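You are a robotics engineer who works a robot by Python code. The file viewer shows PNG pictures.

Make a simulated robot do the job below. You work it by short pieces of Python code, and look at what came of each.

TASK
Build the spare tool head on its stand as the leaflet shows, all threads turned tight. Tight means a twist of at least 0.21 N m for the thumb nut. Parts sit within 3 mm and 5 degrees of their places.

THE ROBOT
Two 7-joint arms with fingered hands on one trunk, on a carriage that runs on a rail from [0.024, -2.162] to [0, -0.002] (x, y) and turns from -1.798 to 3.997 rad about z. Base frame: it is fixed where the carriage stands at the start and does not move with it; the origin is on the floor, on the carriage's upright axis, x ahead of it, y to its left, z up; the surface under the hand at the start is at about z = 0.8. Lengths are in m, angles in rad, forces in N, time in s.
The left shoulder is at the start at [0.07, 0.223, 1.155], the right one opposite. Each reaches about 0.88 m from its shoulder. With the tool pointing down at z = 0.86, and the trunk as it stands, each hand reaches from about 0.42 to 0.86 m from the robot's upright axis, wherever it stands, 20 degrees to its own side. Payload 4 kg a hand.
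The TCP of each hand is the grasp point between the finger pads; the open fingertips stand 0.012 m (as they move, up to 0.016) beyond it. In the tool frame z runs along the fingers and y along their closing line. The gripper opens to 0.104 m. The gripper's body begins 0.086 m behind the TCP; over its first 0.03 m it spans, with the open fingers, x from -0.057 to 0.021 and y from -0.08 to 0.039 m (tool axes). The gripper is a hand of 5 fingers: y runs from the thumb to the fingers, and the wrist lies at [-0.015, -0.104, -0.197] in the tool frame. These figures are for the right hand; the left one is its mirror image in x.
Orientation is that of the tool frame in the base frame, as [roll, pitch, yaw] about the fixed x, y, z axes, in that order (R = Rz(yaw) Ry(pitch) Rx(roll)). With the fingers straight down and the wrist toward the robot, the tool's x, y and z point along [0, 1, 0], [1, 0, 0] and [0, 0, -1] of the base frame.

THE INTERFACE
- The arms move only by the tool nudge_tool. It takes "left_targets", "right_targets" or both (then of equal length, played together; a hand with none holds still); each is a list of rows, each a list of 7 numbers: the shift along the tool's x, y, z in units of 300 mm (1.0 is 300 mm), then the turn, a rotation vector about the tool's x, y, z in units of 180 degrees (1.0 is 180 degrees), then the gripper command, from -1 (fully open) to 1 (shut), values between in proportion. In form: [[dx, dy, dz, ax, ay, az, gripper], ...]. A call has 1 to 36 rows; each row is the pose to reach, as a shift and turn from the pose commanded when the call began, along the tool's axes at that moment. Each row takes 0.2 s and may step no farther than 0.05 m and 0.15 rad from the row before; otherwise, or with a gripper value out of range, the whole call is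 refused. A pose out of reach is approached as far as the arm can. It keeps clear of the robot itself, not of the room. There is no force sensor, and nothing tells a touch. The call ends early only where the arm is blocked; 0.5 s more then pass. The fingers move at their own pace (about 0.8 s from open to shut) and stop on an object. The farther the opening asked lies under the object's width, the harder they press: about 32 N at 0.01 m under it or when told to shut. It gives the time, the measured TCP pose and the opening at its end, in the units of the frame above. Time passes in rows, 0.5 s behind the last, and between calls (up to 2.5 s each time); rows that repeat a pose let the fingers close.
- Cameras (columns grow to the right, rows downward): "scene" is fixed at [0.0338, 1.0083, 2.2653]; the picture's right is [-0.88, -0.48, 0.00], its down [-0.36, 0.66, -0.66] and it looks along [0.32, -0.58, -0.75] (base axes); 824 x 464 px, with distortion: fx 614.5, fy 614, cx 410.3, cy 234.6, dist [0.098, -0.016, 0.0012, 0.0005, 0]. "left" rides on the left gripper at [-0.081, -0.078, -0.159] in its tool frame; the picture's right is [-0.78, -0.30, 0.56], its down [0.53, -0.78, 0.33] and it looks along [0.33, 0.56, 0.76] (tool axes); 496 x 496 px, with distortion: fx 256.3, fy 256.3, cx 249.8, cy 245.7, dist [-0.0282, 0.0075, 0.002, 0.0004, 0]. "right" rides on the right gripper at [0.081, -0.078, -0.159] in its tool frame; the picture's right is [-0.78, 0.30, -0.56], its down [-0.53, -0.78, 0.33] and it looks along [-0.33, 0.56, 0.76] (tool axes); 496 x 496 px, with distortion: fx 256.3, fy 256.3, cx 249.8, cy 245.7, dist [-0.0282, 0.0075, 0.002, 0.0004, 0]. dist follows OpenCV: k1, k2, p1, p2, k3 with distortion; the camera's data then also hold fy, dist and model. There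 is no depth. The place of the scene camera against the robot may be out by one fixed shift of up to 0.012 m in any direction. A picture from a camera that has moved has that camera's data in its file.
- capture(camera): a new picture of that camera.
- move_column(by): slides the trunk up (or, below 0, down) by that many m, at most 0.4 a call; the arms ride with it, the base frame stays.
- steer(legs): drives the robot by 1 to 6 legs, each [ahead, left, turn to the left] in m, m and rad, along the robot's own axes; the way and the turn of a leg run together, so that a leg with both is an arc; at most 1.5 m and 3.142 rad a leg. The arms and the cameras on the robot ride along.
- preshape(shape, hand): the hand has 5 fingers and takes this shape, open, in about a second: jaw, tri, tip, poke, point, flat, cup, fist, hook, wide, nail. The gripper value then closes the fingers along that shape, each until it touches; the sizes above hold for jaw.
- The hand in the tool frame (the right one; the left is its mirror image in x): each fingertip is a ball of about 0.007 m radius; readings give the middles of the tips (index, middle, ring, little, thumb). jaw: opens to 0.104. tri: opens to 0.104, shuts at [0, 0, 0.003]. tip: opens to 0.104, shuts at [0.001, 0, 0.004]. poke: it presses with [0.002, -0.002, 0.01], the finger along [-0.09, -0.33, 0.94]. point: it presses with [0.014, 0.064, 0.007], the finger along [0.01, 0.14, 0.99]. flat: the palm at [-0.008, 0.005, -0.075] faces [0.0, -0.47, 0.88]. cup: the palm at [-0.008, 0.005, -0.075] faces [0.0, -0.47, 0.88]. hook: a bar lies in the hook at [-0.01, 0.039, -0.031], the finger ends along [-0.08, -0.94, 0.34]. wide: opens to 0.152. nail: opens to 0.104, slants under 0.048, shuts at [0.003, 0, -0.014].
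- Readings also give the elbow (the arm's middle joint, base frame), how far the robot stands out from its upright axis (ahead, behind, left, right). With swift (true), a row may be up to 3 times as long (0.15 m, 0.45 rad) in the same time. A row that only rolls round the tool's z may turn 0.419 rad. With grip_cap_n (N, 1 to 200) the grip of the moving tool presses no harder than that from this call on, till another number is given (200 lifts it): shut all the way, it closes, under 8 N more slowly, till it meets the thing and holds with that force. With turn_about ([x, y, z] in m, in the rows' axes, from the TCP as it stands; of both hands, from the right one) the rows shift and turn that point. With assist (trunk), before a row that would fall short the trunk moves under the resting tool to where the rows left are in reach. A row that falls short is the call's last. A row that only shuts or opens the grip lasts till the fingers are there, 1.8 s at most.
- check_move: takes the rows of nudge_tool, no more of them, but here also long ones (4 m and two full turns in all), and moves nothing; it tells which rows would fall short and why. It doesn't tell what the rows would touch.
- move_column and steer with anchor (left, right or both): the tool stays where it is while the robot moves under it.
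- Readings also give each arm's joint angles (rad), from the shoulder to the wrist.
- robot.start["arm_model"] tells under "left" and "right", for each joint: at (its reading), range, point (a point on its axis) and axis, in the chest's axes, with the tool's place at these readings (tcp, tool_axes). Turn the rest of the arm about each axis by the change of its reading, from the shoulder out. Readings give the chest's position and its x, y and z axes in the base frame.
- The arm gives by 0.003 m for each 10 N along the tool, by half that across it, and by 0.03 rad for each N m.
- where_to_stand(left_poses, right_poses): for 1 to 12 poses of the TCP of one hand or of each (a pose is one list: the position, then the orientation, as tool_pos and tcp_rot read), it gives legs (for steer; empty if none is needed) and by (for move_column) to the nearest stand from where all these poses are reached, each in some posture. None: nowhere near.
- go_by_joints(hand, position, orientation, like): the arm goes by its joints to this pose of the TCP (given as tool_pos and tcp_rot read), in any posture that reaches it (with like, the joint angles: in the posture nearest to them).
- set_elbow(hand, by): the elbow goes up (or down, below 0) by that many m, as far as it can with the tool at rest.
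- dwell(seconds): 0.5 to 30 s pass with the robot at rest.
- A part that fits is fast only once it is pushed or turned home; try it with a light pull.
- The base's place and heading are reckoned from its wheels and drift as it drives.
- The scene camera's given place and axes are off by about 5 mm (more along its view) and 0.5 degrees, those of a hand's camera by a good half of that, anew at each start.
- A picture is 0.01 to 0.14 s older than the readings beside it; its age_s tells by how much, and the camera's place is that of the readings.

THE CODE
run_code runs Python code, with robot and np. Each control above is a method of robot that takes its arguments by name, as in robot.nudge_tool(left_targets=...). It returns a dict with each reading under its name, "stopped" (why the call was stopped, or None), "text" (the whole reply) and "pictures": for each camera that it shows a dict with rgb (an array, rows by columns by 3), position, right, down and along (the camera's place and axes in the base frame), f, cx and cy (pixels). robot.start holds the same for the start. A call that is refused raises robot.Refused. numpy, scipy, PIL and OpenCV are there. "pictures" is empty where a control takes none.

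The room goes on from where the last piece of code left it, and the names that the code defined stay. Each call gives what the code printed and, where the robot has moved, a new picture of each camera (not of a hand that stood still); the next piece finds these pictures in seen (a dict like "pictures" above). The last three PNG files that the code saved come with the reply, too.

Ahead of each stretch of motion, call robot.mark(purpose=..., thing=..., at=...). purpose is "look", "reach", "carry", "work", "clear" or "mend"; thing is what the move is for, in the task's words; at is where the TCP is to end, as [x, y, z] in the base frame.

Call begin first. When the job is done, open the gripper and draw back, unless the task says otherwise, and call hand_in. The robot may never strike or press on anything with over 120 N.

Request:
begin()

```text
The code runs in /workdir/runs/start0.
time_s: 0.0
left_tool_pos: [0.5618, 0.1986, 1.1137]
left_tcp_rot: [3.141, 0.001, 1.572]
left_finger_gap: 0.1035
left_shape: jaw
left_fingertips: [[-0.0055, 0.0578, 0.003], [0.0114, 0.0587, 0.0038], [0.0278, 0.06, -0.0001], [0.0428, 0.0576, -0.019], [0.0, -0.0589, 0.0016]]
left_joint angles: [1.316, 0.668, -0.716, 1.894, 0.965, -1.915, 0.815]
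left_elbow: [0.3407, 0.4247, 1.097]
right_tool_pos: [0.4614, -0.2521, 1.1417]
right_tcp_rot: [-3.141, -0.001, 1.57]
right_finger_gap: 0.1036
right_shape: jaw
right_fingertips: [[0.0062, 0.0581, 0.0038], [-0.0112, 0.0592, 0.0044], [-0.0277, 0.0587, 0.0], [-0.043, 0.0569, -0.0181], [0.0002, -0.0599, 0.0016]]
right_joint angles: [1.388, 0.96, -0.658, 2.171, -1.85, 1.955, -2.196]
right_elbow: [0.2739, -0.4983, 1.1336]
trunk travel left (down, up): [-0.65, 0.29]
robot x, y, heading: [-0.0004, -0.0016, -0.002]
stands out: [0.639, 0.228, 0.505, 2.382]
chest position: [-0.0007, -0.0025, 1.1536]
chest axes: [[1.0, 0.0, 0.0], [0.0, 1.0, 0.0], [0.0, 0.0, 1.0]]
at 0 s; pictures: scene, right, left
```

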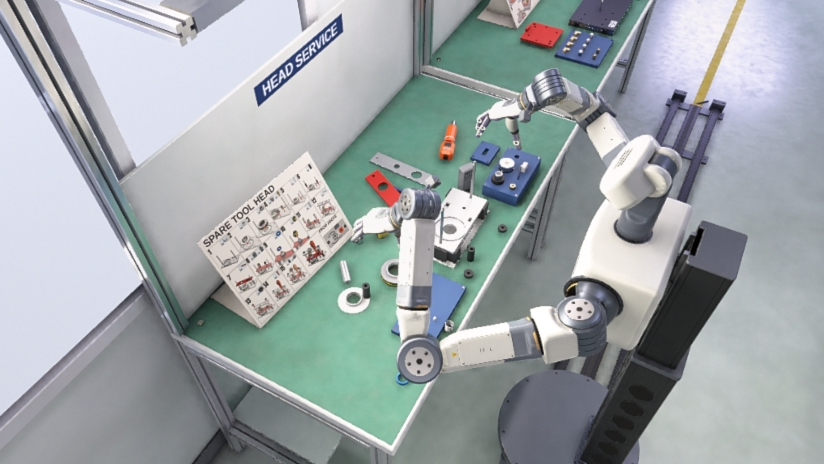

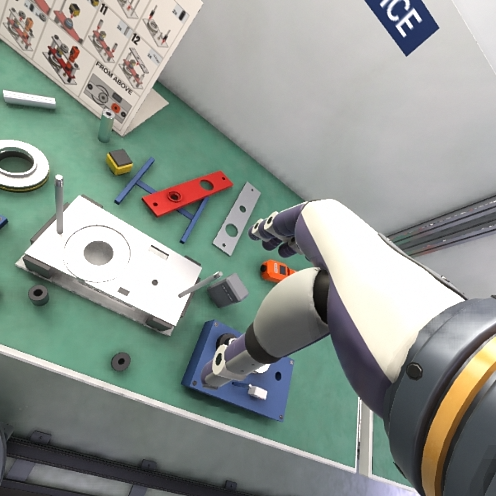

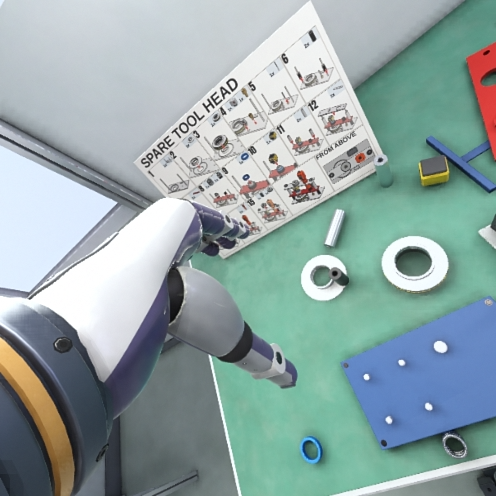

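```python
from PIL import Image
import cv2, os
print(os.getcwd())
S=robot.start
print(S.keys())
for k,v in S['pictures'].items():
    print(k,{a:(b if a!='rgb' else b.shape) for a,b in v.items()})
print(S['arm_model'])
def crop(pic,box,sc,name):
    im=pic['rgb'] if isinstance(pic,dict) else pic
    x0,y0,x1,y1=box
    c=cv2.resize(np.ascontiguousarray(im[y0:y1,x0:x1]),None,fx=sc,fy=sc,interpolation=cv2.INTER_CUBIC)
    Image.fromarray(c).save(name)
crop(S['pictures']['scene'],(185,140,365,335),6,'a.png')
crop(S['pictures']['left'],(125,0,400,270),4,'b.png')
crop(S['pictures']['scene'],(320,100,580,400),4,'c.png')
```

```text
/workdir/runs/start0
dict_keys(['stopped', 'text', 'time_s', 'left_tool_pos', 'left_tcp_rot', 'left_finger_gap', 'left_shape', 'left_fingertips', 'left_joint angles', 'left_elbow', 'right_tool_pos', 'right_tcp_rot', 'right_finger_gap', 'right_shape', 'right_fingertips', 'right_joint angles', 'right_elbow', 'trunk travel left (down, up)', 'robot x, y, heading', 'stands out', 'chest position', 'chest axes', 'pictures', 'arm_model'])
scene {'position': array([0.0338, 1.0083, 2.2653]), 'right': array([-0.8766, -0.4813,  0.    ]), 'down': array([-0.3629,  0.6611, -0.6567]), 'along': array([ 0.3161, -0.5757, -0.7541]), 'f': 614.5, 'cx': 410.3, 'cy': 234.6, 'fy': 614.0, 'dist': array([ 0.098 , -0.016 ,  0.0012,  0.0005,  0.    ]), 'model': 'radial', 'age_s': 0.057, 'rgb': (464, 824, 3)}
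right {'position': array([ 0.3837, -0.17  ,  1.3014]), 'right': array([ 0.2957, -0.7766,  0.5563]), 'down': array([-0.7768, -0.5344, -0.3332]), 'along': array([ 0.556 , -0.3336, -0.7613]), 'f': 256.3, 'cx': 249.8, 'cy': 245.7, 'fy': 256.3, 'dist': array([-0.0282,  0.0075,  0.002 ,  0.0004,  0.    ]), 'model': 'radial', 'age_s': 0.045, 'rgb': (496, 496, 3)}
left {'position': array([0.4845, 0.1184, 1.273 ]), 'right': array([-0.2953, -0.7765, -0.5568]), 'down': array([-0.7774,  0.534 , -0.3324]), 'along': array([ 0.5554,  0.3346, -0.7613]), 'f': 256.3, 'cx': 249.8, 'cy': 245.7, 'fy': 256.3, 'dist': array([-0.0282,  0.0075,  0.002 ,  0.0004,  0.    ]), 'model': 'radial', 'age_s': 0.047, 'rgb': (496, 496, 3)}
{'left': {'at': [1.31615, 0.66846, -0.71541, 1.89368, 0.96517, -1.91532, 0.81507], 'range': [[-1.15192, 2.96706], [-0.40143, 2.56563], [-2.56563, 2.56563], [0.03491, 2.51327], [-2.86234, 2.86234], [-2.00713, 2.00713], [-3.00197, 3.00197]], 'point': [[0.07, 0.155, 0.0], [0.07, 0.225, 0.0], [0.1474, 0.2882, -0.0202], [0.3399, 0.4254, -0.0546], [0.39, 0.3638, 0.013], [0.4579, 0.2148, 0.1563], [0.491, 0.2148, 0.1124]], 'axis': [[0.0, -1.0, 0.0], [0.2518, 0.0, 0.9678], [-0.7595, -0.6198, 0.1976], [0.2876, -0.5924, -0.7526], [-0.3123, 0.6848, -0.6584], [-0.5807, -0.6861, -0.4382], [-0.6022, -0.0002, 0.7983]], 'slides': [False, False, False, False, False, False, False], 'tcp': [0.5625, 0.1998, -0.0409], 'tool_axes': [[-0.0004, 1.0, 0.0], [1.0, 0.0004, 0.0005], [0.0005, 0.0, -1.0]]}, 'right': {'at': [1.38754, 0.96063, -0.65851, 2.17049, -1.8504, 1.95425, -2.1958], 'range': [[-1.15192, 2.96706], [-0.40143, 2.56563], [-2.56563, 2.56563], [0.03491, 2.51327], [-2.86234, 2.86234], [-2.00713, 2.00713], [-3.00197, 3.00197]], 'point': [[0.07, -0.155, 0.0], [0.07, -0.225, 0.0], [0.1274,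 -0.3086, -0.0107], [0.2743, -0.4967, -0.0218], [0.3121, -0.4292, 0.0483], [0.3574, -0.2656, 0.1844], [0.3905, -0.2656, 0.1405]], 'axis': [[0.0, -1.0, 0.0], [-0.1822, 0.0, -0.9833], [0.5633, -0.8196, -0.1044], [-0.5258, -0.4531, 0.7199], [0.2082, 0.752, 0.6254], [-0.6476, 0.5852, -0.488], [0.6018, 0.0, -0.7986]], 'slides': [False, False, False, False, False, False, False], 'tcp': [0.4618, -0.2506, -0.0129], 'tool_axes': [[0.0001, 1.0, 0.0001], [1.0, -0.0001, 0.0], [0.0, 0.0001, -1.0]]}}
at 0 s; pictures: a.png, b.png, c.png
```

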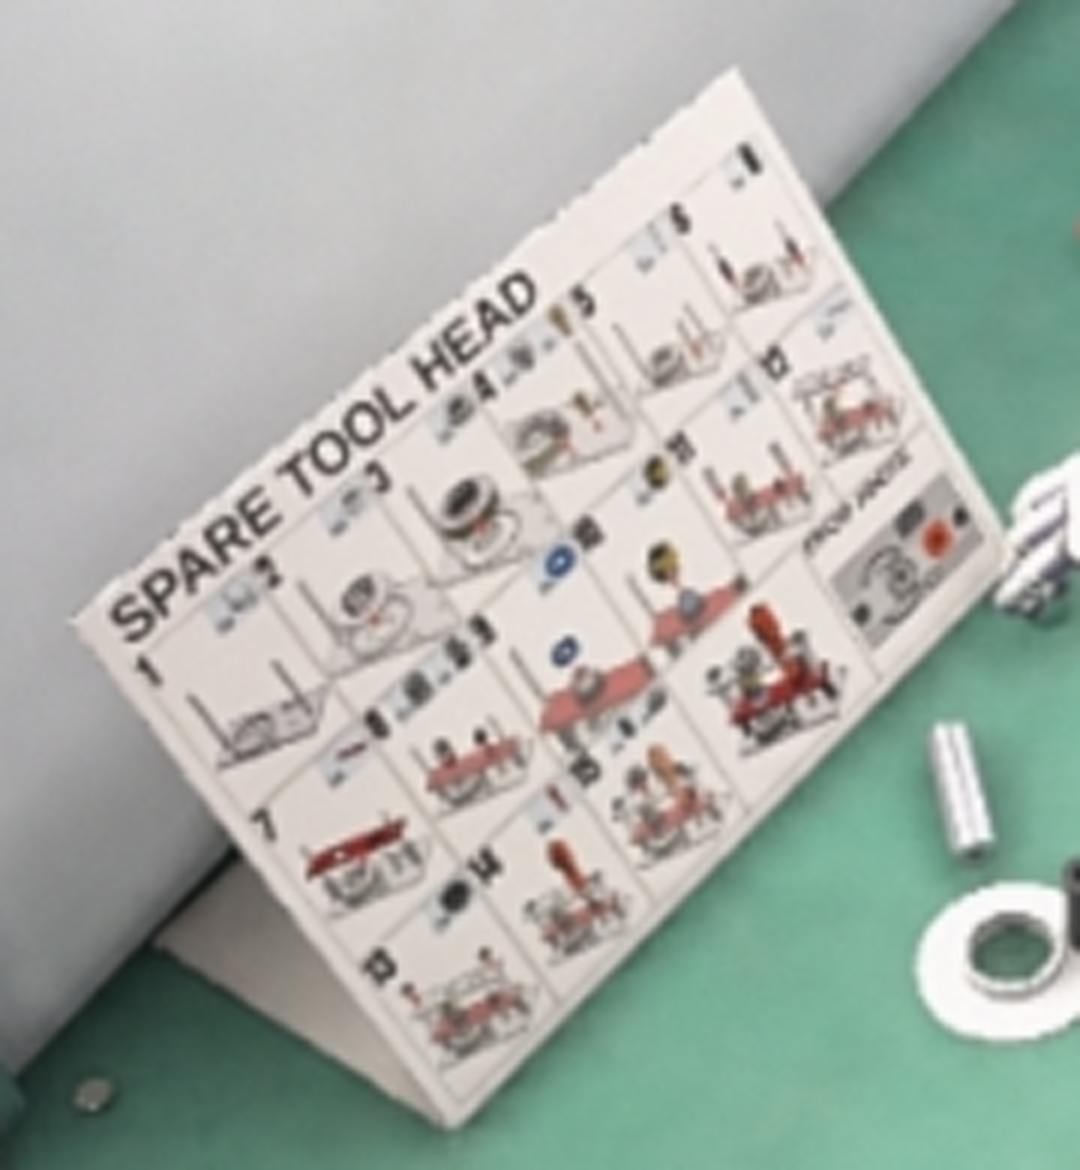

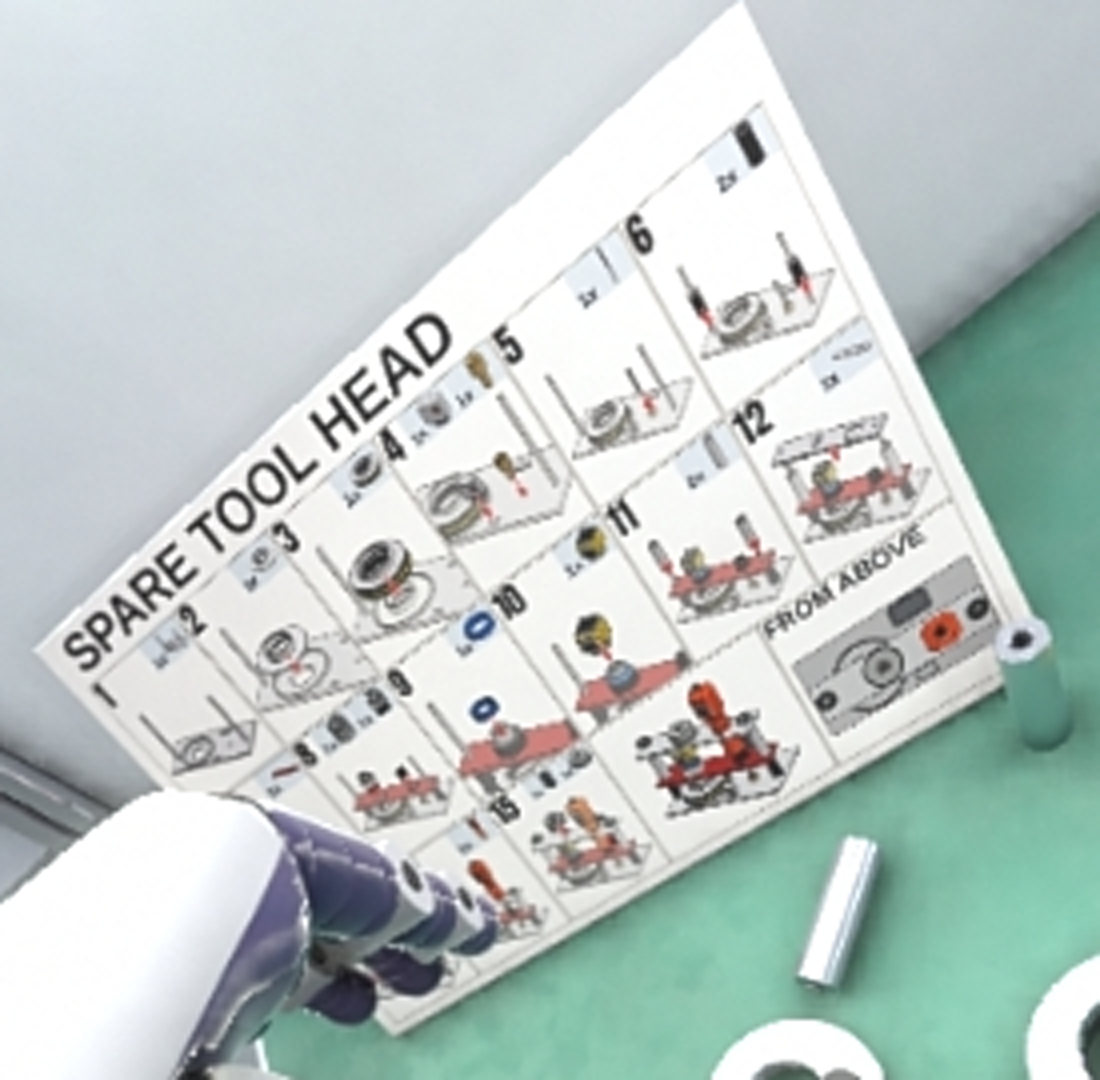

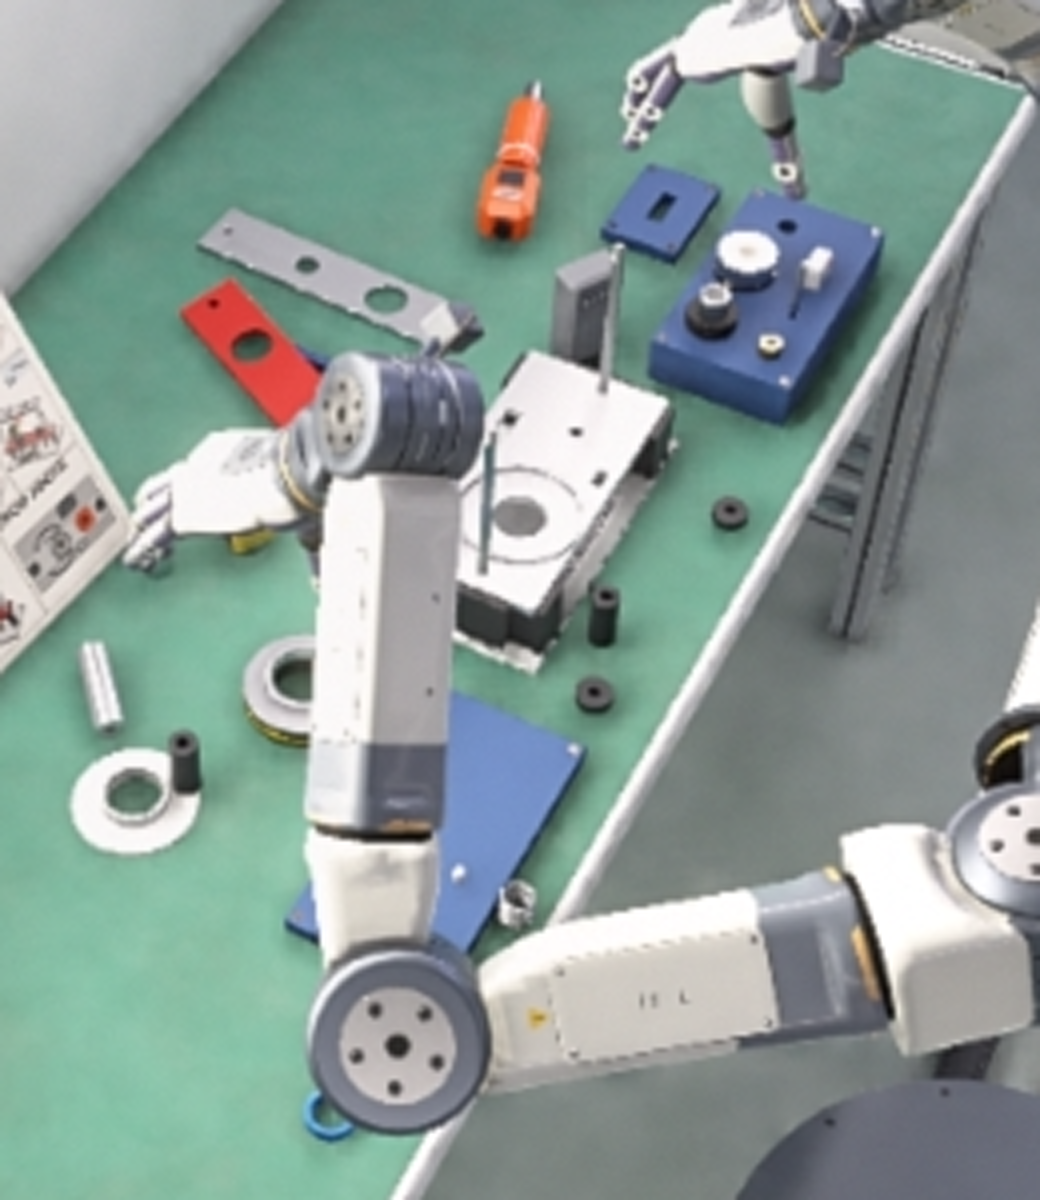

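```python
crop(S['pictures']['right'],(0,80,310,430),4,'a.png')
crop(S['pictures']['left'],(270,30,496,496),3,'b.png')
crop(S['pictures']['right'],(0,0,210,150),5,'c.png')
```

```text
at 0 s; pictures: a.png, b.png, c.png
```

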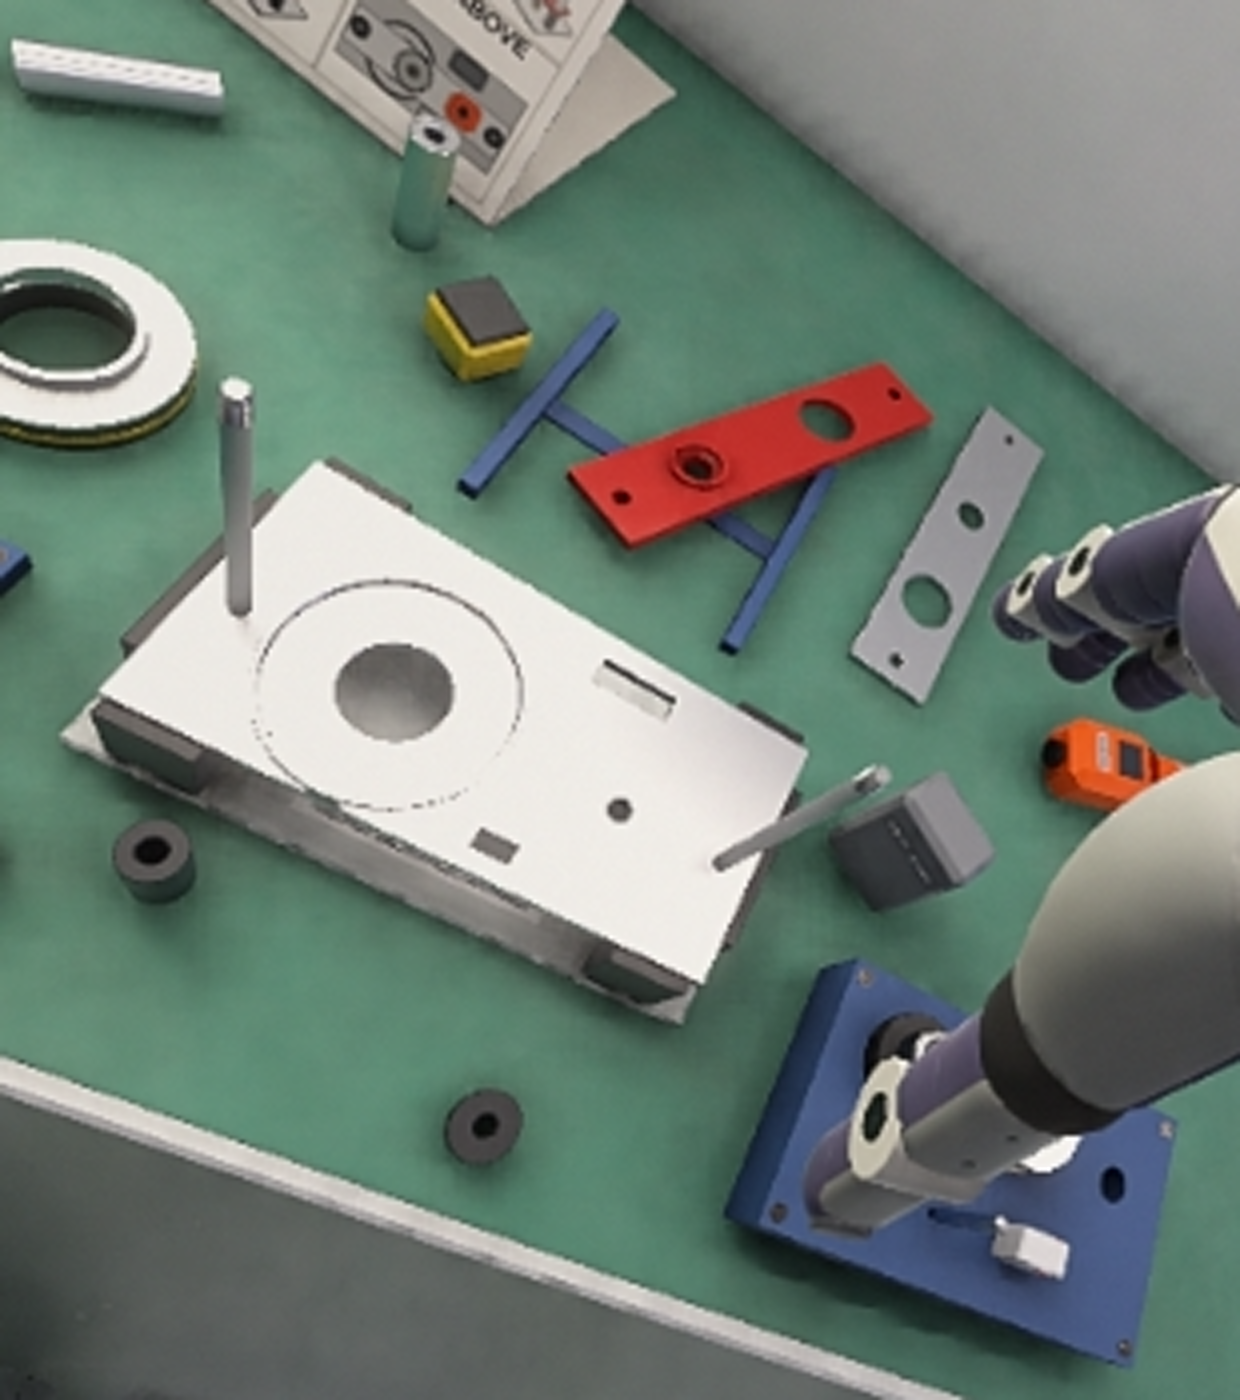

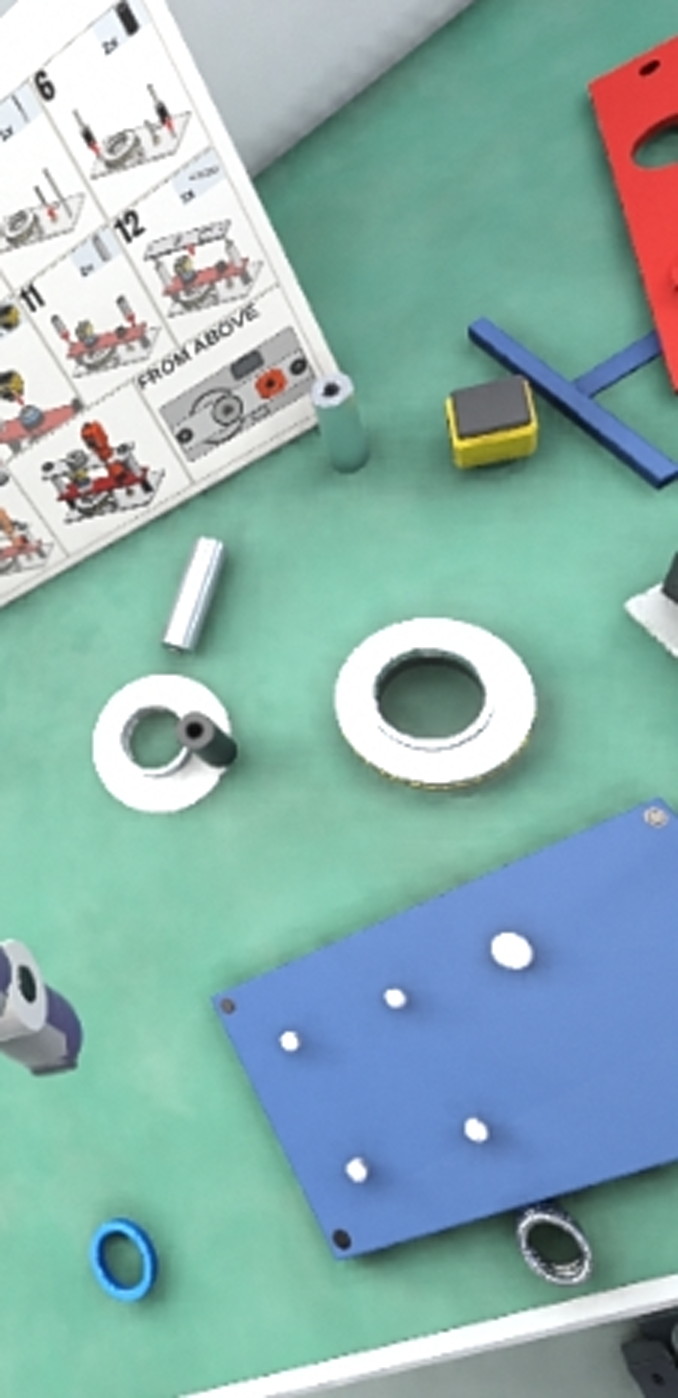

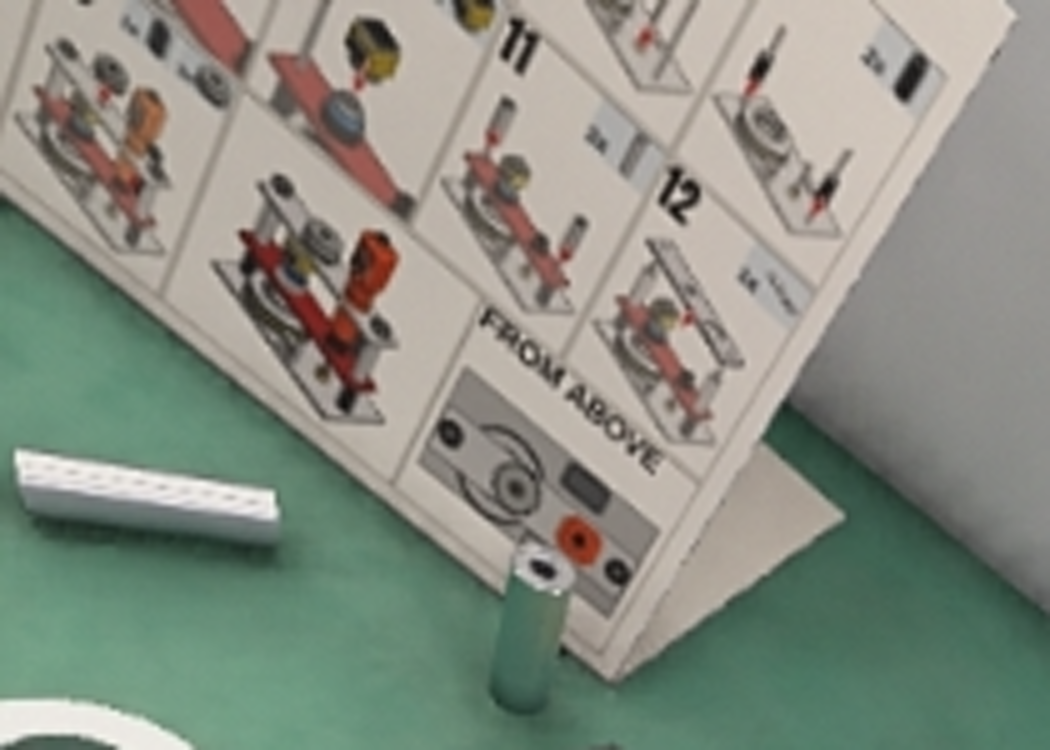

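```python
from scipy.spatial.transform import Rotation as Rot, Slerp
np.set_printoptions(precision=4,suppress=True,linewidth=160)
def KD(p):
    K=np.array([[p['f'],0,p['cx']],[0,p.get('fy',p['f']),p['cy']],[0,0,1.]])
    return K,np.array(p['dist'],float)
def camR(p):
    R=np.array([p['right'],p['down'],p['along']],float).T
    u,s,vt=np.linalg.svd(R); return u@vt
def ray(p,uv):
    K,D=KD(p)
    n=cv2.undistortPointsIter(np.array(uv,float).reshape(-1,1,2),K,D,None,None,(3,50,1e-9)).reshape(-1,2)
    d=np.c_[n,np.ones(len(n))]@camR(p).T
    d/=np.linalg.norm(d,axis=1)[:,None]
    return d[0] if np.ndim(uv)==1 else d
def onz(p,uv,z):
    d=np.atleast_2d(ray(p,uv)); o=np.array(p['position'])
    r=o+d*((z-o[2])/d[:,2])[:,None]
    return r[0] if np.ndim(uv)==1 else r
def proj(p,X):
    K,D=KD(p); X=np.array(X,float)
    c=(np.atleast_2d(X)-np.array(p['position']))@camR(p)
    uv=cv2.projectPoints(c,np.zeros(3),np.zeros(3),K,D)[0].reshape(-1,2)
    return uv[0] if X.ndim==1 else uv
def tri(*obs):
    A=np.zeros((3,3));b=np.zeros(3)
    for p,uv in obs:
        d=ray(p,uv);M=np.eye(3)-np.outer(d,d);A+=M;b+=M@np.array(p['position'])
    X=np.linalg.solve(A,b)
    return X,[np.round(proj(p,X)-np.array(uv),1) for p,uv in obs]
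P0=S['pictures']; sc0,l0,r0=P0['scene'],P0['left'],P0['right']
print('leaflet TL',tri((sc0,(196.5,244)),(l0,(133,162))))
print('leaflet TR',tri((sc0,(307.5,151)),(l0,(310.5,0.5)),(r0,(203,3))))
print('leaflet BL',tri((sc0,(260.5,328)),(l0,(223,259))))
print('leaflet BR',tri((sc0,(353,233)),(r0,(123,136))))
print('post L top',tri((sc0,(443,207)),(r0,(58.5,177))))
print('post R top',tri((sc0,(474.5,161.5)),(r0,(220,274))))
print('post R base',tri((sc0,(471,198)),(r0,(179.5,296.5))))
print('hole',tri((sc0,(463.7,208)),(r0,(154.5,282))))
print('big hole',tri((sc0,(450,229)),(r0,(98,253))))
print('standing tube top',tri((l0,(380.7,159.3)),(r0,(108.3,113))))
print('yellow top',tri((l0,(434,165.5)),(r0,(120.5,157.5))))
print('ring',tri((l0,(413.5,260)),(r0,(13,160))))
for n,uv in dict(blackstand=(471,249),blackshort=(468.5,273),blackshort2=(502,227.5),orange=(448,145),tray=(512,175),tube=(345,271),flange=(353.5,299),steelring=(449,326),blue=(402,378)).items():
    print(n,onz(sc0,uv,0.81))
```

```text
leaflet TL (array([0.9861, 0.3867, 1.0693]), [array([0.6, 2.2]), array([-0.9, -2.8])])
leaflet TR (array([ 0.9421, -0.0263,  1.0686]), [array([-0.2,  5. ]), array([ 2.3, -6.6]), array([ 3.7, -2.9])])
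leaflet BL (array([0.8336, 0.3994, 0.8176]), [array([0.8, 0.9]), array([-0.5, -1.1])])
leaflet BR (array([ 0.7955, -0.014 ,  0.8156]), [array([1.1, 1.5]), array([ 2.1, -1.8])])
post L top (array([ 0.521 , -0.069 ,  1.0277]), [array([0.2, 0.2]), array([ 0.6, -0.6])])
post R top (array([ 0.5144, -0.2597,  1.047 ]), [array([0.5, 0.5]), array([ 1.1, -1.3])])
post R base (array([ 0.517 , -0.2644,  0.8919]), [array([-0.2, -0.1]), array([-0.2,  0.3])])
hole (array([ 0.5199, -0.2187,  0.8873]), [array([-0.1, -0.1]), array([-0.2,  0.3])])
big hole (array([ 0.5201, -0.1258,  0.8807]), [array([0., 0.]), array([ 0., -0.])])
standing tube top (array([0.7671, 0.0132, 0.8741]), [array([0.5, 1.2]), array([ 0.8, -0.8])])
yellow top (array([ 0.7234, -0.0457,  0.8379]), [array([0.4, 1.1]), array([ 0.8, -0.6])])
ring (array([0.607 , 0.0661, 0.8274]), [array([0.8, 2.1]), array([ 2.1, -1.1])])
blackstand [ 0.4519 -0.1409  0.81  ]
blackshort [ 0.4191 -0.0531  0.81  ]
blackshort2 [ 0.4037 -0.2685  0.81  ]
orange [ 0.7306 -0.5419  0.81  ]
tray [ 0.4693 -0.5069  0.81  ]
tube [0.7452 0.1173 0.81  ]
flange [0.6687 0.191  0.81  ]
steelring [0.3879 0.1405 0.81  ]
blue [0.4249 0.3409 0.81  ]
at 0 s; pictures: none, as the robot has not moved
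```

```python
import time,datetime,pickle
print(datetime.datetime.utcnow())
def Rm(rpy): return Rot.from_euler('xyz',rpy).as_matrix()
def rpy(R): return Rot.from_matrix(R).as_euler('xyz')
def Rz(a): return Rot.from_rotvec([0,0,np.radians(a)]).as_matrix()
def Rx(a): return Rot.from_rotvec([np.radians(a),0,0]).as_matrix()
def Ry(a): return Rot.from_rotvec([0,np.radians(a),0]).as_matrix()
R0=np.array([[0,1,0],[1,0,0],[0,0,-1.]])
last=dict(S)
def meas(h,r=None):
    r=r or last
    return np.array(r[h+'_tool_pos'],float),Rm(r[h+'_tcp_rot'])
for h in ('left','right'):
    p,R=meas(h); pic=P0[h]
    print(h,R.T@(pic['position']-p),'\n',R.T@camR(pic))
c=robot.capture(camera='left'); print(c.keys(), c['text'])
print(repr(c['left_tool_pos']),repr(c['left_tcp_rot']))
print(np.abs(c['pictures']['left']['rgb'].astype(float)-l0['rgb']).mean())
```

```text
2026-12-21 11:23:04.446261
left [-0.0803 -0.0773 -0.1593] 
 [[-0.7755  0.5353  0.3347]
 [-0.2966 -0.7769  0.5553]
 [ 0.5573  0.3314  0.7613]]
right [ 0.0822 -0.0779 -0.1596] 
 [[-0.7758 -0.5354 -0.3339]
 [ 0.296  -0.7762  0.5567]
 [-0.5572  0.3331  0.7606]]
dict_keys(['stopped', 'text', 'taken', 'pictures']) taken
Traceback (most recent call last):
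  File "code4", line 18, in <module>
    print(repr(c['left_tool_pos']),repr(c['left_tcp_rot']))
               ~^^^^^^^^^^^^^^^^^
KeyError: 'left_tool_pos'
at 0 s; pictures: none, as the robot has not moved
```

```python
print(np.abs(c['pictures']['left']['rgb'].astype(float)-l0['rgb']).mean(), c['pictures']['left']['position'])
cmd={h:list(meas(h)) for h in ('left','right')}
cmd['left'][1]=R0.copy(); cmd['right'][1]=R0.copy()
grip={'left':-1.0,'right':-1.0}
CAMT={'left':np.array([-0.081,-0.078,-0.159]),'right':np.array([0.081,-0.078,-0.159])}
CAMR={h:meas(h)[1].T@camR(P0[h]) for h in ('left','right')}
def vcam(h,p,R):
    q=dict(P0[h]); q['position']=p+R@CAMT[h]; M=R@CAMR[h]
    q['right'],q['down'],q['along']=M[:,0],M[:,1],M[:,2]; return q
def interp(start,g0,wps,step=0.04,astep=0.13):
    # wps: list of (p,R,g[,step]) ; returns absolute rows
    out=[];p0,Ra=start;g=g0
    for w in wps:
        p1,Rb,g1=np.array(w[0],float),w[1],w[2]
        st=w[3] if len(w)>3 else step
        rv=Rot.from_matrix(Ra.T@Rb).as_rotvec()
        n=max(1,int(np.ceil(np.linalg.norm(p1-p0)/st-1e-9)),int(np.ceil(np.linalg.norm(rv)/astep-1e-9)))
        if g1 is None: g1=g
        for i in range(1,n+1):
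            t=i/n
            out.append((p0+(p1-p0)*t,Ra@Rot.from_rotvec(rv*t).as_matrix(),g+(g1-g)*t))
        p0,Ra,g=p1,Rb,g1
    return out
def torows(start,ab):
    p0,Ra=start
    return [[*map(float,Ra.T@(p-p0)/0.3),*map(float,Rot.from_matrix(Ra.T@R).as_rotvec()/np.pi),float(np.clip(g,-1,1))] for p,R,g in ab]
LOG=[]
def report(h):
    p,R=meas(h)
    print(h,'pos',p,'err mm',np.round((p-cmd[h][0])*1e3,1),'rot err deg',np.round(np.degrees(Rot.from_matrix(R@cmd[h][1].T).as_rotvec()),2),'gap',last[h+'_finger_gap'],'t',last['time_s'])
def upd(r):
    global last
    last={**last,**r}; LOG.append({k:v for k,v in r.items() if k!='pictures'})
    if r.get('stopped'): print('STOPPED:',r['stopped'])
    return r
def play(abs_rows,quiet=False,**kw):
    # abs_rows: dict hand-> list of absolute rows
    n=max(len(v) for v in abs_rows.values())
    abs_rows={h:v+[v[-1]]*(n-len(v)) for h,v in abs_rows.items()}
    for i in range(0,n,36):
        a={h+'_targets':torows(cmd[h],v[i:i+36]) for h,v in abs_rows.items()}
        r=upd(robot.nudge_tool(**a,**kw))
        for h,v in abs_rows.items():
            p,R,g=v[i:i+36][-1]; cmd[h]=[p.copy(),R.copy()]; grip[h]=g
        if r.get('stopped'):
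            print(r['text']); break
    if not quiet:
        for h in abs_rows: report(h)
    return r
def go(h,wps,step=0.04,astep=0.13,quiet=False,**kw):
    return play({h:interp(cmd[h],grip[h],wps,step,astep)},quiet=quiet,**kw)
def chk(h,wps):
    ab=[(np.array(w[0],float),w[1],0) for w in wps]
    r=robot.check_move(**{h+'_targets':torows(cmd[h],ab)}); print(r['text']); return r
# leaflet plane
TL=np.array([0.9861,0.3867,1.0693]);TR=np.array([0.9421,-0.0263,1.0686]);BL=np.array([0.8336,0.3994,0.8176])
ex=(TR-TL);ey=(BL-TL);nrm=np.cross(ey,ex);nrm/=np.linalg.norm(nrm);print(nrm,np.linalg.norm(ex),np.linalg.norm(ey))
HP=np.array([[x,y,z] for x in(-0.024,0.058) for y in(-0.068,0.074) for z in(-0.129,0.011)]+[[-0.081,-0.078,-0.159],[0.015,-0.104,-0.197]])
mask=np.zeros((496,496),np.uint8)
cv2.fillPoly(mask,[np.array([(0,290),(160,195),(195,198),(255,222),(255,250),(215,275),(255,330),(300,365),(300,392),(230,375),(170,345),(110,440),(50,496),(0,496)])],1)
G=np.array([TL+ex*u+ey*v for u in np.linspace(0.03,0.97,9) for v in np.linspace(0.14,0.97,6)])
from scipy.optimize import differential_evolution
dt=cv2.distanceTransform(mask,cv2.DIST_L2,3)
def cost(x,G=G,ret=False):
    p=x[:3];R=Rz(x[3])@Ry(x[4])@Rx(x[5])@R0
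    q=vcam('left',p,R);M=camR(q)
    def pr(X):
        c=(X-q['position'])@M; return c[:,:2]/np.maximum(c[:,2:],1e-3)*252+np.array([249.8,245.7])
    uv=pr(G);a=(pr(G+ex/np.linalg.norm(ex)*1e-3)-uv);b=(pr(G+ey/np.linalg.norm(ey)*1e-3)-uv)
    sv=np.linalg.svd(np.stack([a,b],2),compute_uv=False)[:,1]
    outp=np.maximum(0,np.abs(uv-248)-244).sum()
    iu=np.clip(uv,0,495).astype(int);occ=dt[iu[:,1],iu[:,0]].sum()
    W=p+HP@R.T
    pen=max(0,0.03-((W-TL)@nrm).min())+max(0,0.93-W[:,2].min())
    if ret: return sv.min(),sv.mean(),outp,occ,pen
    return -(sv.min()+sv.mean())/2+0.01*(outp+occ)+50*pen
for nm,GG in dict(all=G,left=G[:30],right=G[24:]).items():
    res=differential_evolution(cost,[(0.5,0.95),(-0.1,0.6),(0.93,1.3),(-90,60),(-70,30),(-50,50)],args=(GG,),seed=1,maxiter=120,popsize=12,polish=False)
    print(nm,res.x,cost(res.x,GG,True))
```

```text
10.480661149410336 [0.4845 0.1184 1.273 ]
[-0.8498  0.0897  0.5194] 0.41533780227665285 0.2945682094184638
all [  0.8843   0.303    1.1107 -57.1912   2.243   29.3926] (np.float64(0.8555260964870505), np.float64(0.8565283453066356), np.float64(0.0), np.float32(0.0), 0)
left [  0.8488   0.392    1.0021  24.9672 -26.7677 -40.6338] (np.float64(0.8944486619751411), np.float64(1.0102642025877817), np.float64(0.0), np.float32(0.0), 0)
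right [  0.8431   0.2589   1.045  -47.573    0.2786  32.5248] (np.float64(0.8910368827404901), np.float64(0.9654299793529013), np.float64(0.0), np.float32(0.0), 0)
at 0 s; pictures: none, as the robot has not moved
```

```python
ims=[robot.capture(camera='left')['pictures']['left']['rgb'].astype(np.float32) for i in range(6)]
for i in ims: print(i.mean(), np.abs(i-ims[0]).mean(), cv2.phaseCorrelate(ims[0].mean(2),i.mean(2))[0])
print(l0['rgb'].mean())
av=np.mean(ims,0).astype(np.uint8)
crop(av,(125,0,400,270),4,'a.png')
```

```text
159.78435 0.0 (0.0, 0.0)
158.42136 1.476469 (-0.0019585681113483133, -0.003594312969312341)
160.3513 0.92866725 (0.0010385278108344664, -0.00268837705911551)
171.2079 11.438853 (-0.0007670507938826177, -0.0006901998739863302)
165.12064 5.3524146 (-0.0003623727811259414, -0.0034922181899617044)
170.03973 10.27043 (-0.0018766759479831308, 0.0004495321043123113)
170.50470430107526
at 0 s; pictures: a.png
```

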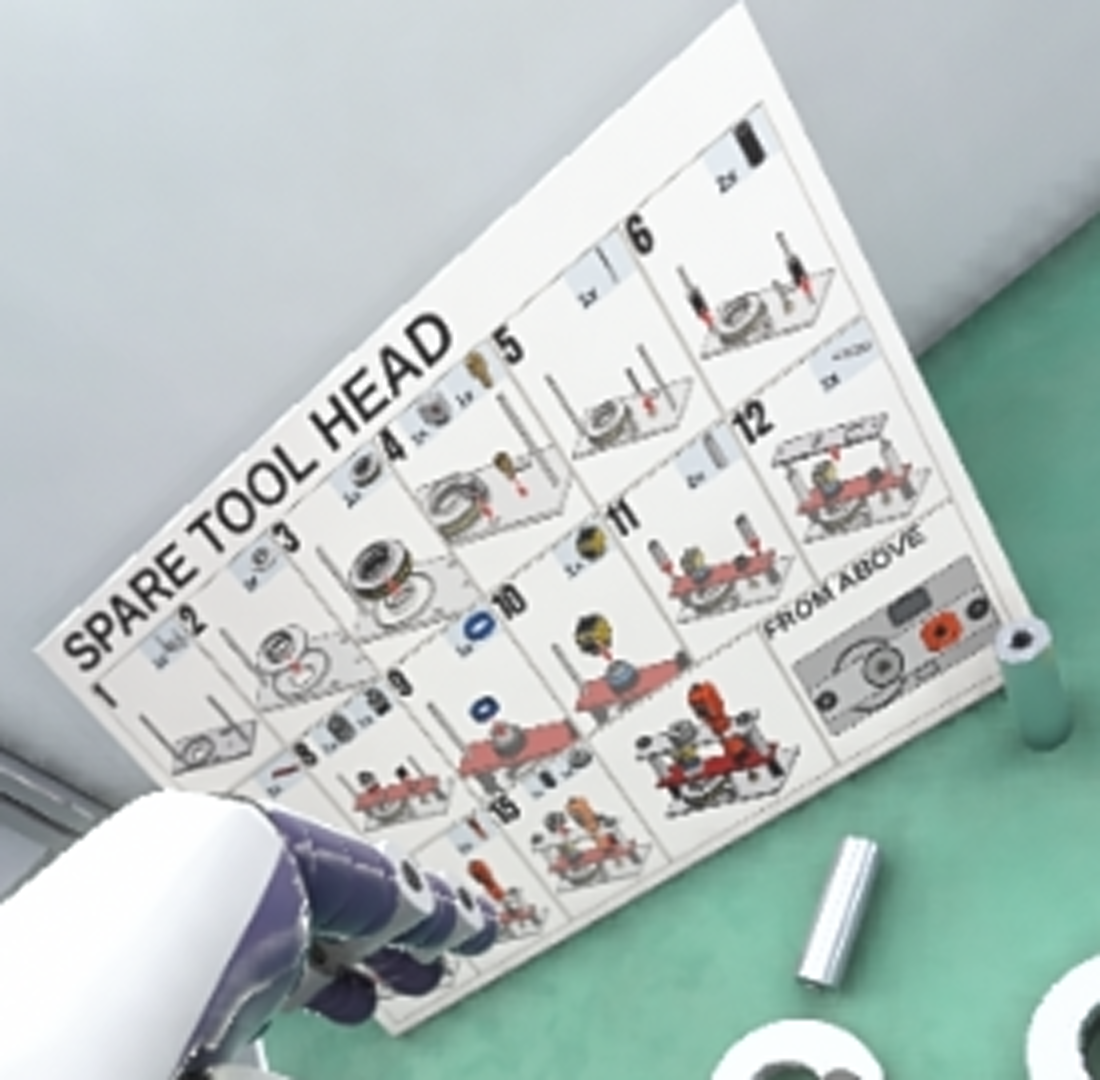

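```python
from scipy.optimize import least_squares
AM=S['arm_model']
def fk(h,q,chest=None,pts=False):
    m=AM[h]; R=np.eye(3);t=np.zeros(3);PT=[];AX=[]
    for i in range(7):
        a=np.array(m['axis'][i]);a=a/np.linalg.norm(a);c=np.array(m['point'][i])
        PT.append(R@c+t);AX.append(R@a)
        Ri=Rot.from_rotvec(a*(q[i]-m['at'][i])).as_matrix()
        t=t+R@(c-Ri@c);R=R@Ri
    p=R@np.array(m['tcp'])+t;T=R@np.array(m['tool_axes']).T
    cp,cR=chest if chest is not None else (np.array(last['chest position']),np.array(last['chest axes']).T)
    if pts: return cp+cR@p,cR@T,cp+np.array(PT)@cR.T,np.array(AX)@cR.T
    return cp+cR@p,cR@T
def ik(h,p,R,q0=None,chest=None,it=60):
    q=np.array(q0 if q0 is not None else last[h+'_joint angles'],float);rg=np.array(AM[h]['range'])
    for k in range(it):
        a,b,PT,AX=fk(h,q,chest,True)
        e=np.r_[p-a,0.3*Rot.from_matrix(R@b.T).as_rotvec()]
        if np.linalg.norm(e)<2e-4: break
        J=np.r_[np.cross(AX,a-PT).T,0.3*AX.T]
        for _ in range(2):
            dq=J.T@np.linalg.solve(J@J.T+1e-4*np.eye(6),e)
            bad=((q<=rg[:,0]+0.0301)&(dq<0))|((q>=rg[:,1]-0.0301)&(dq>0))
            if not bad.any(): break
            J=J*(~bad)
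        dq*=min(1,0.3/np.abs(dq).max())
        q=np.clip(q+dq,rg[:,0]+0.03,rg[:,1]-0.03)
    return q,np.linalg.norm(e)
print(fk('left',last['left_joint angles']),fk('right',last['right_joint angles']))
HP=np.array([[-0.006,0.059,0.003],[0.011,0.059,0.004],[0.028,0.06,0],[0.043,0.057,-0.019],[0,-0.06,0.002],[-0.015,0.066,-0.05],[0.05,0.066,-0.06],[-0.015,0.05,-0.09],[0.05,0.05,-0.09],[0,-0.06,-0.06],[-0.081,-0.078,-0.159],[0.015,-0.104,-0.197]])
def cost2(x,G):
    p=x[:3];R=Rz(x[3])@Ry(x[4])@Rx(x[5])@R0
    w=p+R@np.array([0.015,-0.104,-0.197])
    return cost(x,G)+30*max(0,np.linalg.norm(w-np.array([0.07,0.223,1.155]))-0.62)
for nm,GG in dict(all=G,left=G[:30],right=G[24:]).items():
    res=differential_evolution(cost2,[(0.5,0.95),(-0.1,0.6),(0.93,1.3),(-90,60),(-70,30),(-50,50)],args=(GG,),seed=1,maxiter=150,popsize=12,polish=False)
    x=res.x
    print(nm,res.x,cost(res.x,GG,True),ik('left',x[:3],Rz(x[3])@Ry(x[4])@Rx(x[5])@R0))
```

```text
(array([0.5618, 0.197 , 1.1125]), array([[ 0.0005,  1.    ,  0.0005],
       [ 1.    , -0.0005,  0.0003],
       [ 0.0003,  0.0005, -1.    ]])) (array([ 0.4609, -0.2529,  1.1409]), array([[-0.0009,  1.    ,  0.0004],
       [ 1.    ,  0.0009, -0.0003],
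       [-0.0003,  0.0004, -1.    ]]))
all [  0.8295   0.2871   1.1109 -56.3051  -3.6783  39.3477] (np.float64(0.7178765669167508), np.float64(0.8072895863879843), np.float64(0.0), np.float32(0.0), 0) (array([ 1.4951,  0.4745, -0.8636,  0.8285,  1.1271, -1.0461, -0.9964]), np.float64(2.7654885253932247e-06))
left [  0.8301   0.3906   0.9576  22.4899 -25.338  -38.0634] (np.float64(0.9018294237909139), np.float64(1.0251075104030625), np.float64(0.0), np.float32(0.0), 0) (array([ 1.0023,  0.6132, -0.5088,  0.8321,  1.2486, -0.5137,  0.1131]), np.float64(0.00011642409800830198))
right [  0.8219   0.2391   0.9665 -35.3738 -15.1146  12.0311] (np.float64(0.95061490539185), np.float64(0.987695604926086), np.float64(0.0), np.float32(0.0), 0) (array([ 1.2505,  0.4393, -0.8045,  0.8358,  1.1328, -0.8886, -0.5095]), np.float64(7.873872620160546e-05))
at 0 s; pictures: none, as the robot has not moved
```

```python
pL=np.array([0.8219,0.2391,0.9665])+nrm*0.008+np.array([0,0.01,0.01]);RL=Rz(-35)@Ry(-15)@Rx(12)@R0
q=vcam('left',pL,RL);print(proj(q,np.array([TL,TR,TR+ey,BL])))
chk('left',[(pL,RL)])
robot.mark(purpose='look',thing='leaflet',at=pL.tolist())
go('left',[(pL,RL,None)])
PICS={}
def snap(cam,name=None,n=1):
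    ps=[robot.capture(camera=cam)['pictures'][cam] for i in range(n)]
    p=dict(ps[0])
    if n>1: p['rgb']=np.mean([a['rgb'] for a in ps],0).round().astype(np.uint8)
    if cam!='scene': p['tool']=meas(cam); p['cmd']=(cmd[cam][0].copy(),cmd[cam][1].copy()); p['hand']=cam; p['tips']=np.array(last[cam+'_fingertips'])
    if name: PICS[name]=p
    return p
for h in ('left','right'):
    P0[h]['tool']=meas(h,S);P0[h]['hand']=h
PICS.update(sc0=sc0,l0=l0,r0=r0)
l1=snap('left','l1',4)
def rect(p,u0,u1,v0,v1,ppm=4,name='a.png'):
    W=int((u1-u0)*415*ppm);H=int((v1-v0)*295*ppm)
    u,v=np.meshgrid(np.linspace(u0,u1,W),np.linspace(v0,v1,H))
    X=TL+u.reshape(-1,1)*ex+v.reshape(-1,1)*ey
    uv=fproj(p,X).reshape(H,W,2).astype(np.float32)
    im=cv2.remap(p['rgb'],uv[...,0],uv[...,1],cv2.INTER_LANCZOS4)
    Image.fromarray(im).save(name)
def fproj(p,X):
    c=(X-np.array(p['position']))@camR(p);x=c[:,0]/c[:,2];y=c[:,1]/c[:,2]
    k1,k2,p1,p2,k3=p['dist'];r2=x*x+y*y;f=1+k1*r2+k2*r2*r2
    return np.c_[(x*f+2*p1*x*y+p2*(r2+2*x*x))*p['f']+p['cx'],(y*f+p1*(r2+2*y*y)+2*p2*x*y)*p['fy']+p['cy']]
rect(l1,0,0.53,0.1,1.0,5,'a.png');rect(l1,0.47,1.02,0.1,1.0,5,'b.png')
```

```text
[[ 71.5134 316.2013]
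 [256.9205 -17.4755]
 [505.8475 124.0623]
 [292.1187 447.5121]]
every row is in reach
left fingertips at the last pose, as now bent (base frame): [[0.86, 0.212, 0.992], [0.87, 0.226, 0.995], [0.878, 0.239, 1.002], [0.877, 0.253, 1.023], [0.77, 0.282, 0.964]]
left pos [0.8144 0.2515 0.9799] err mm [-0.7  1.7 -0.8] rot err deg [-0.18  0.16 -0.16] gap 0.1036 t 2.1
at 2 s; pictures: scene, left, a.png, b.png
```

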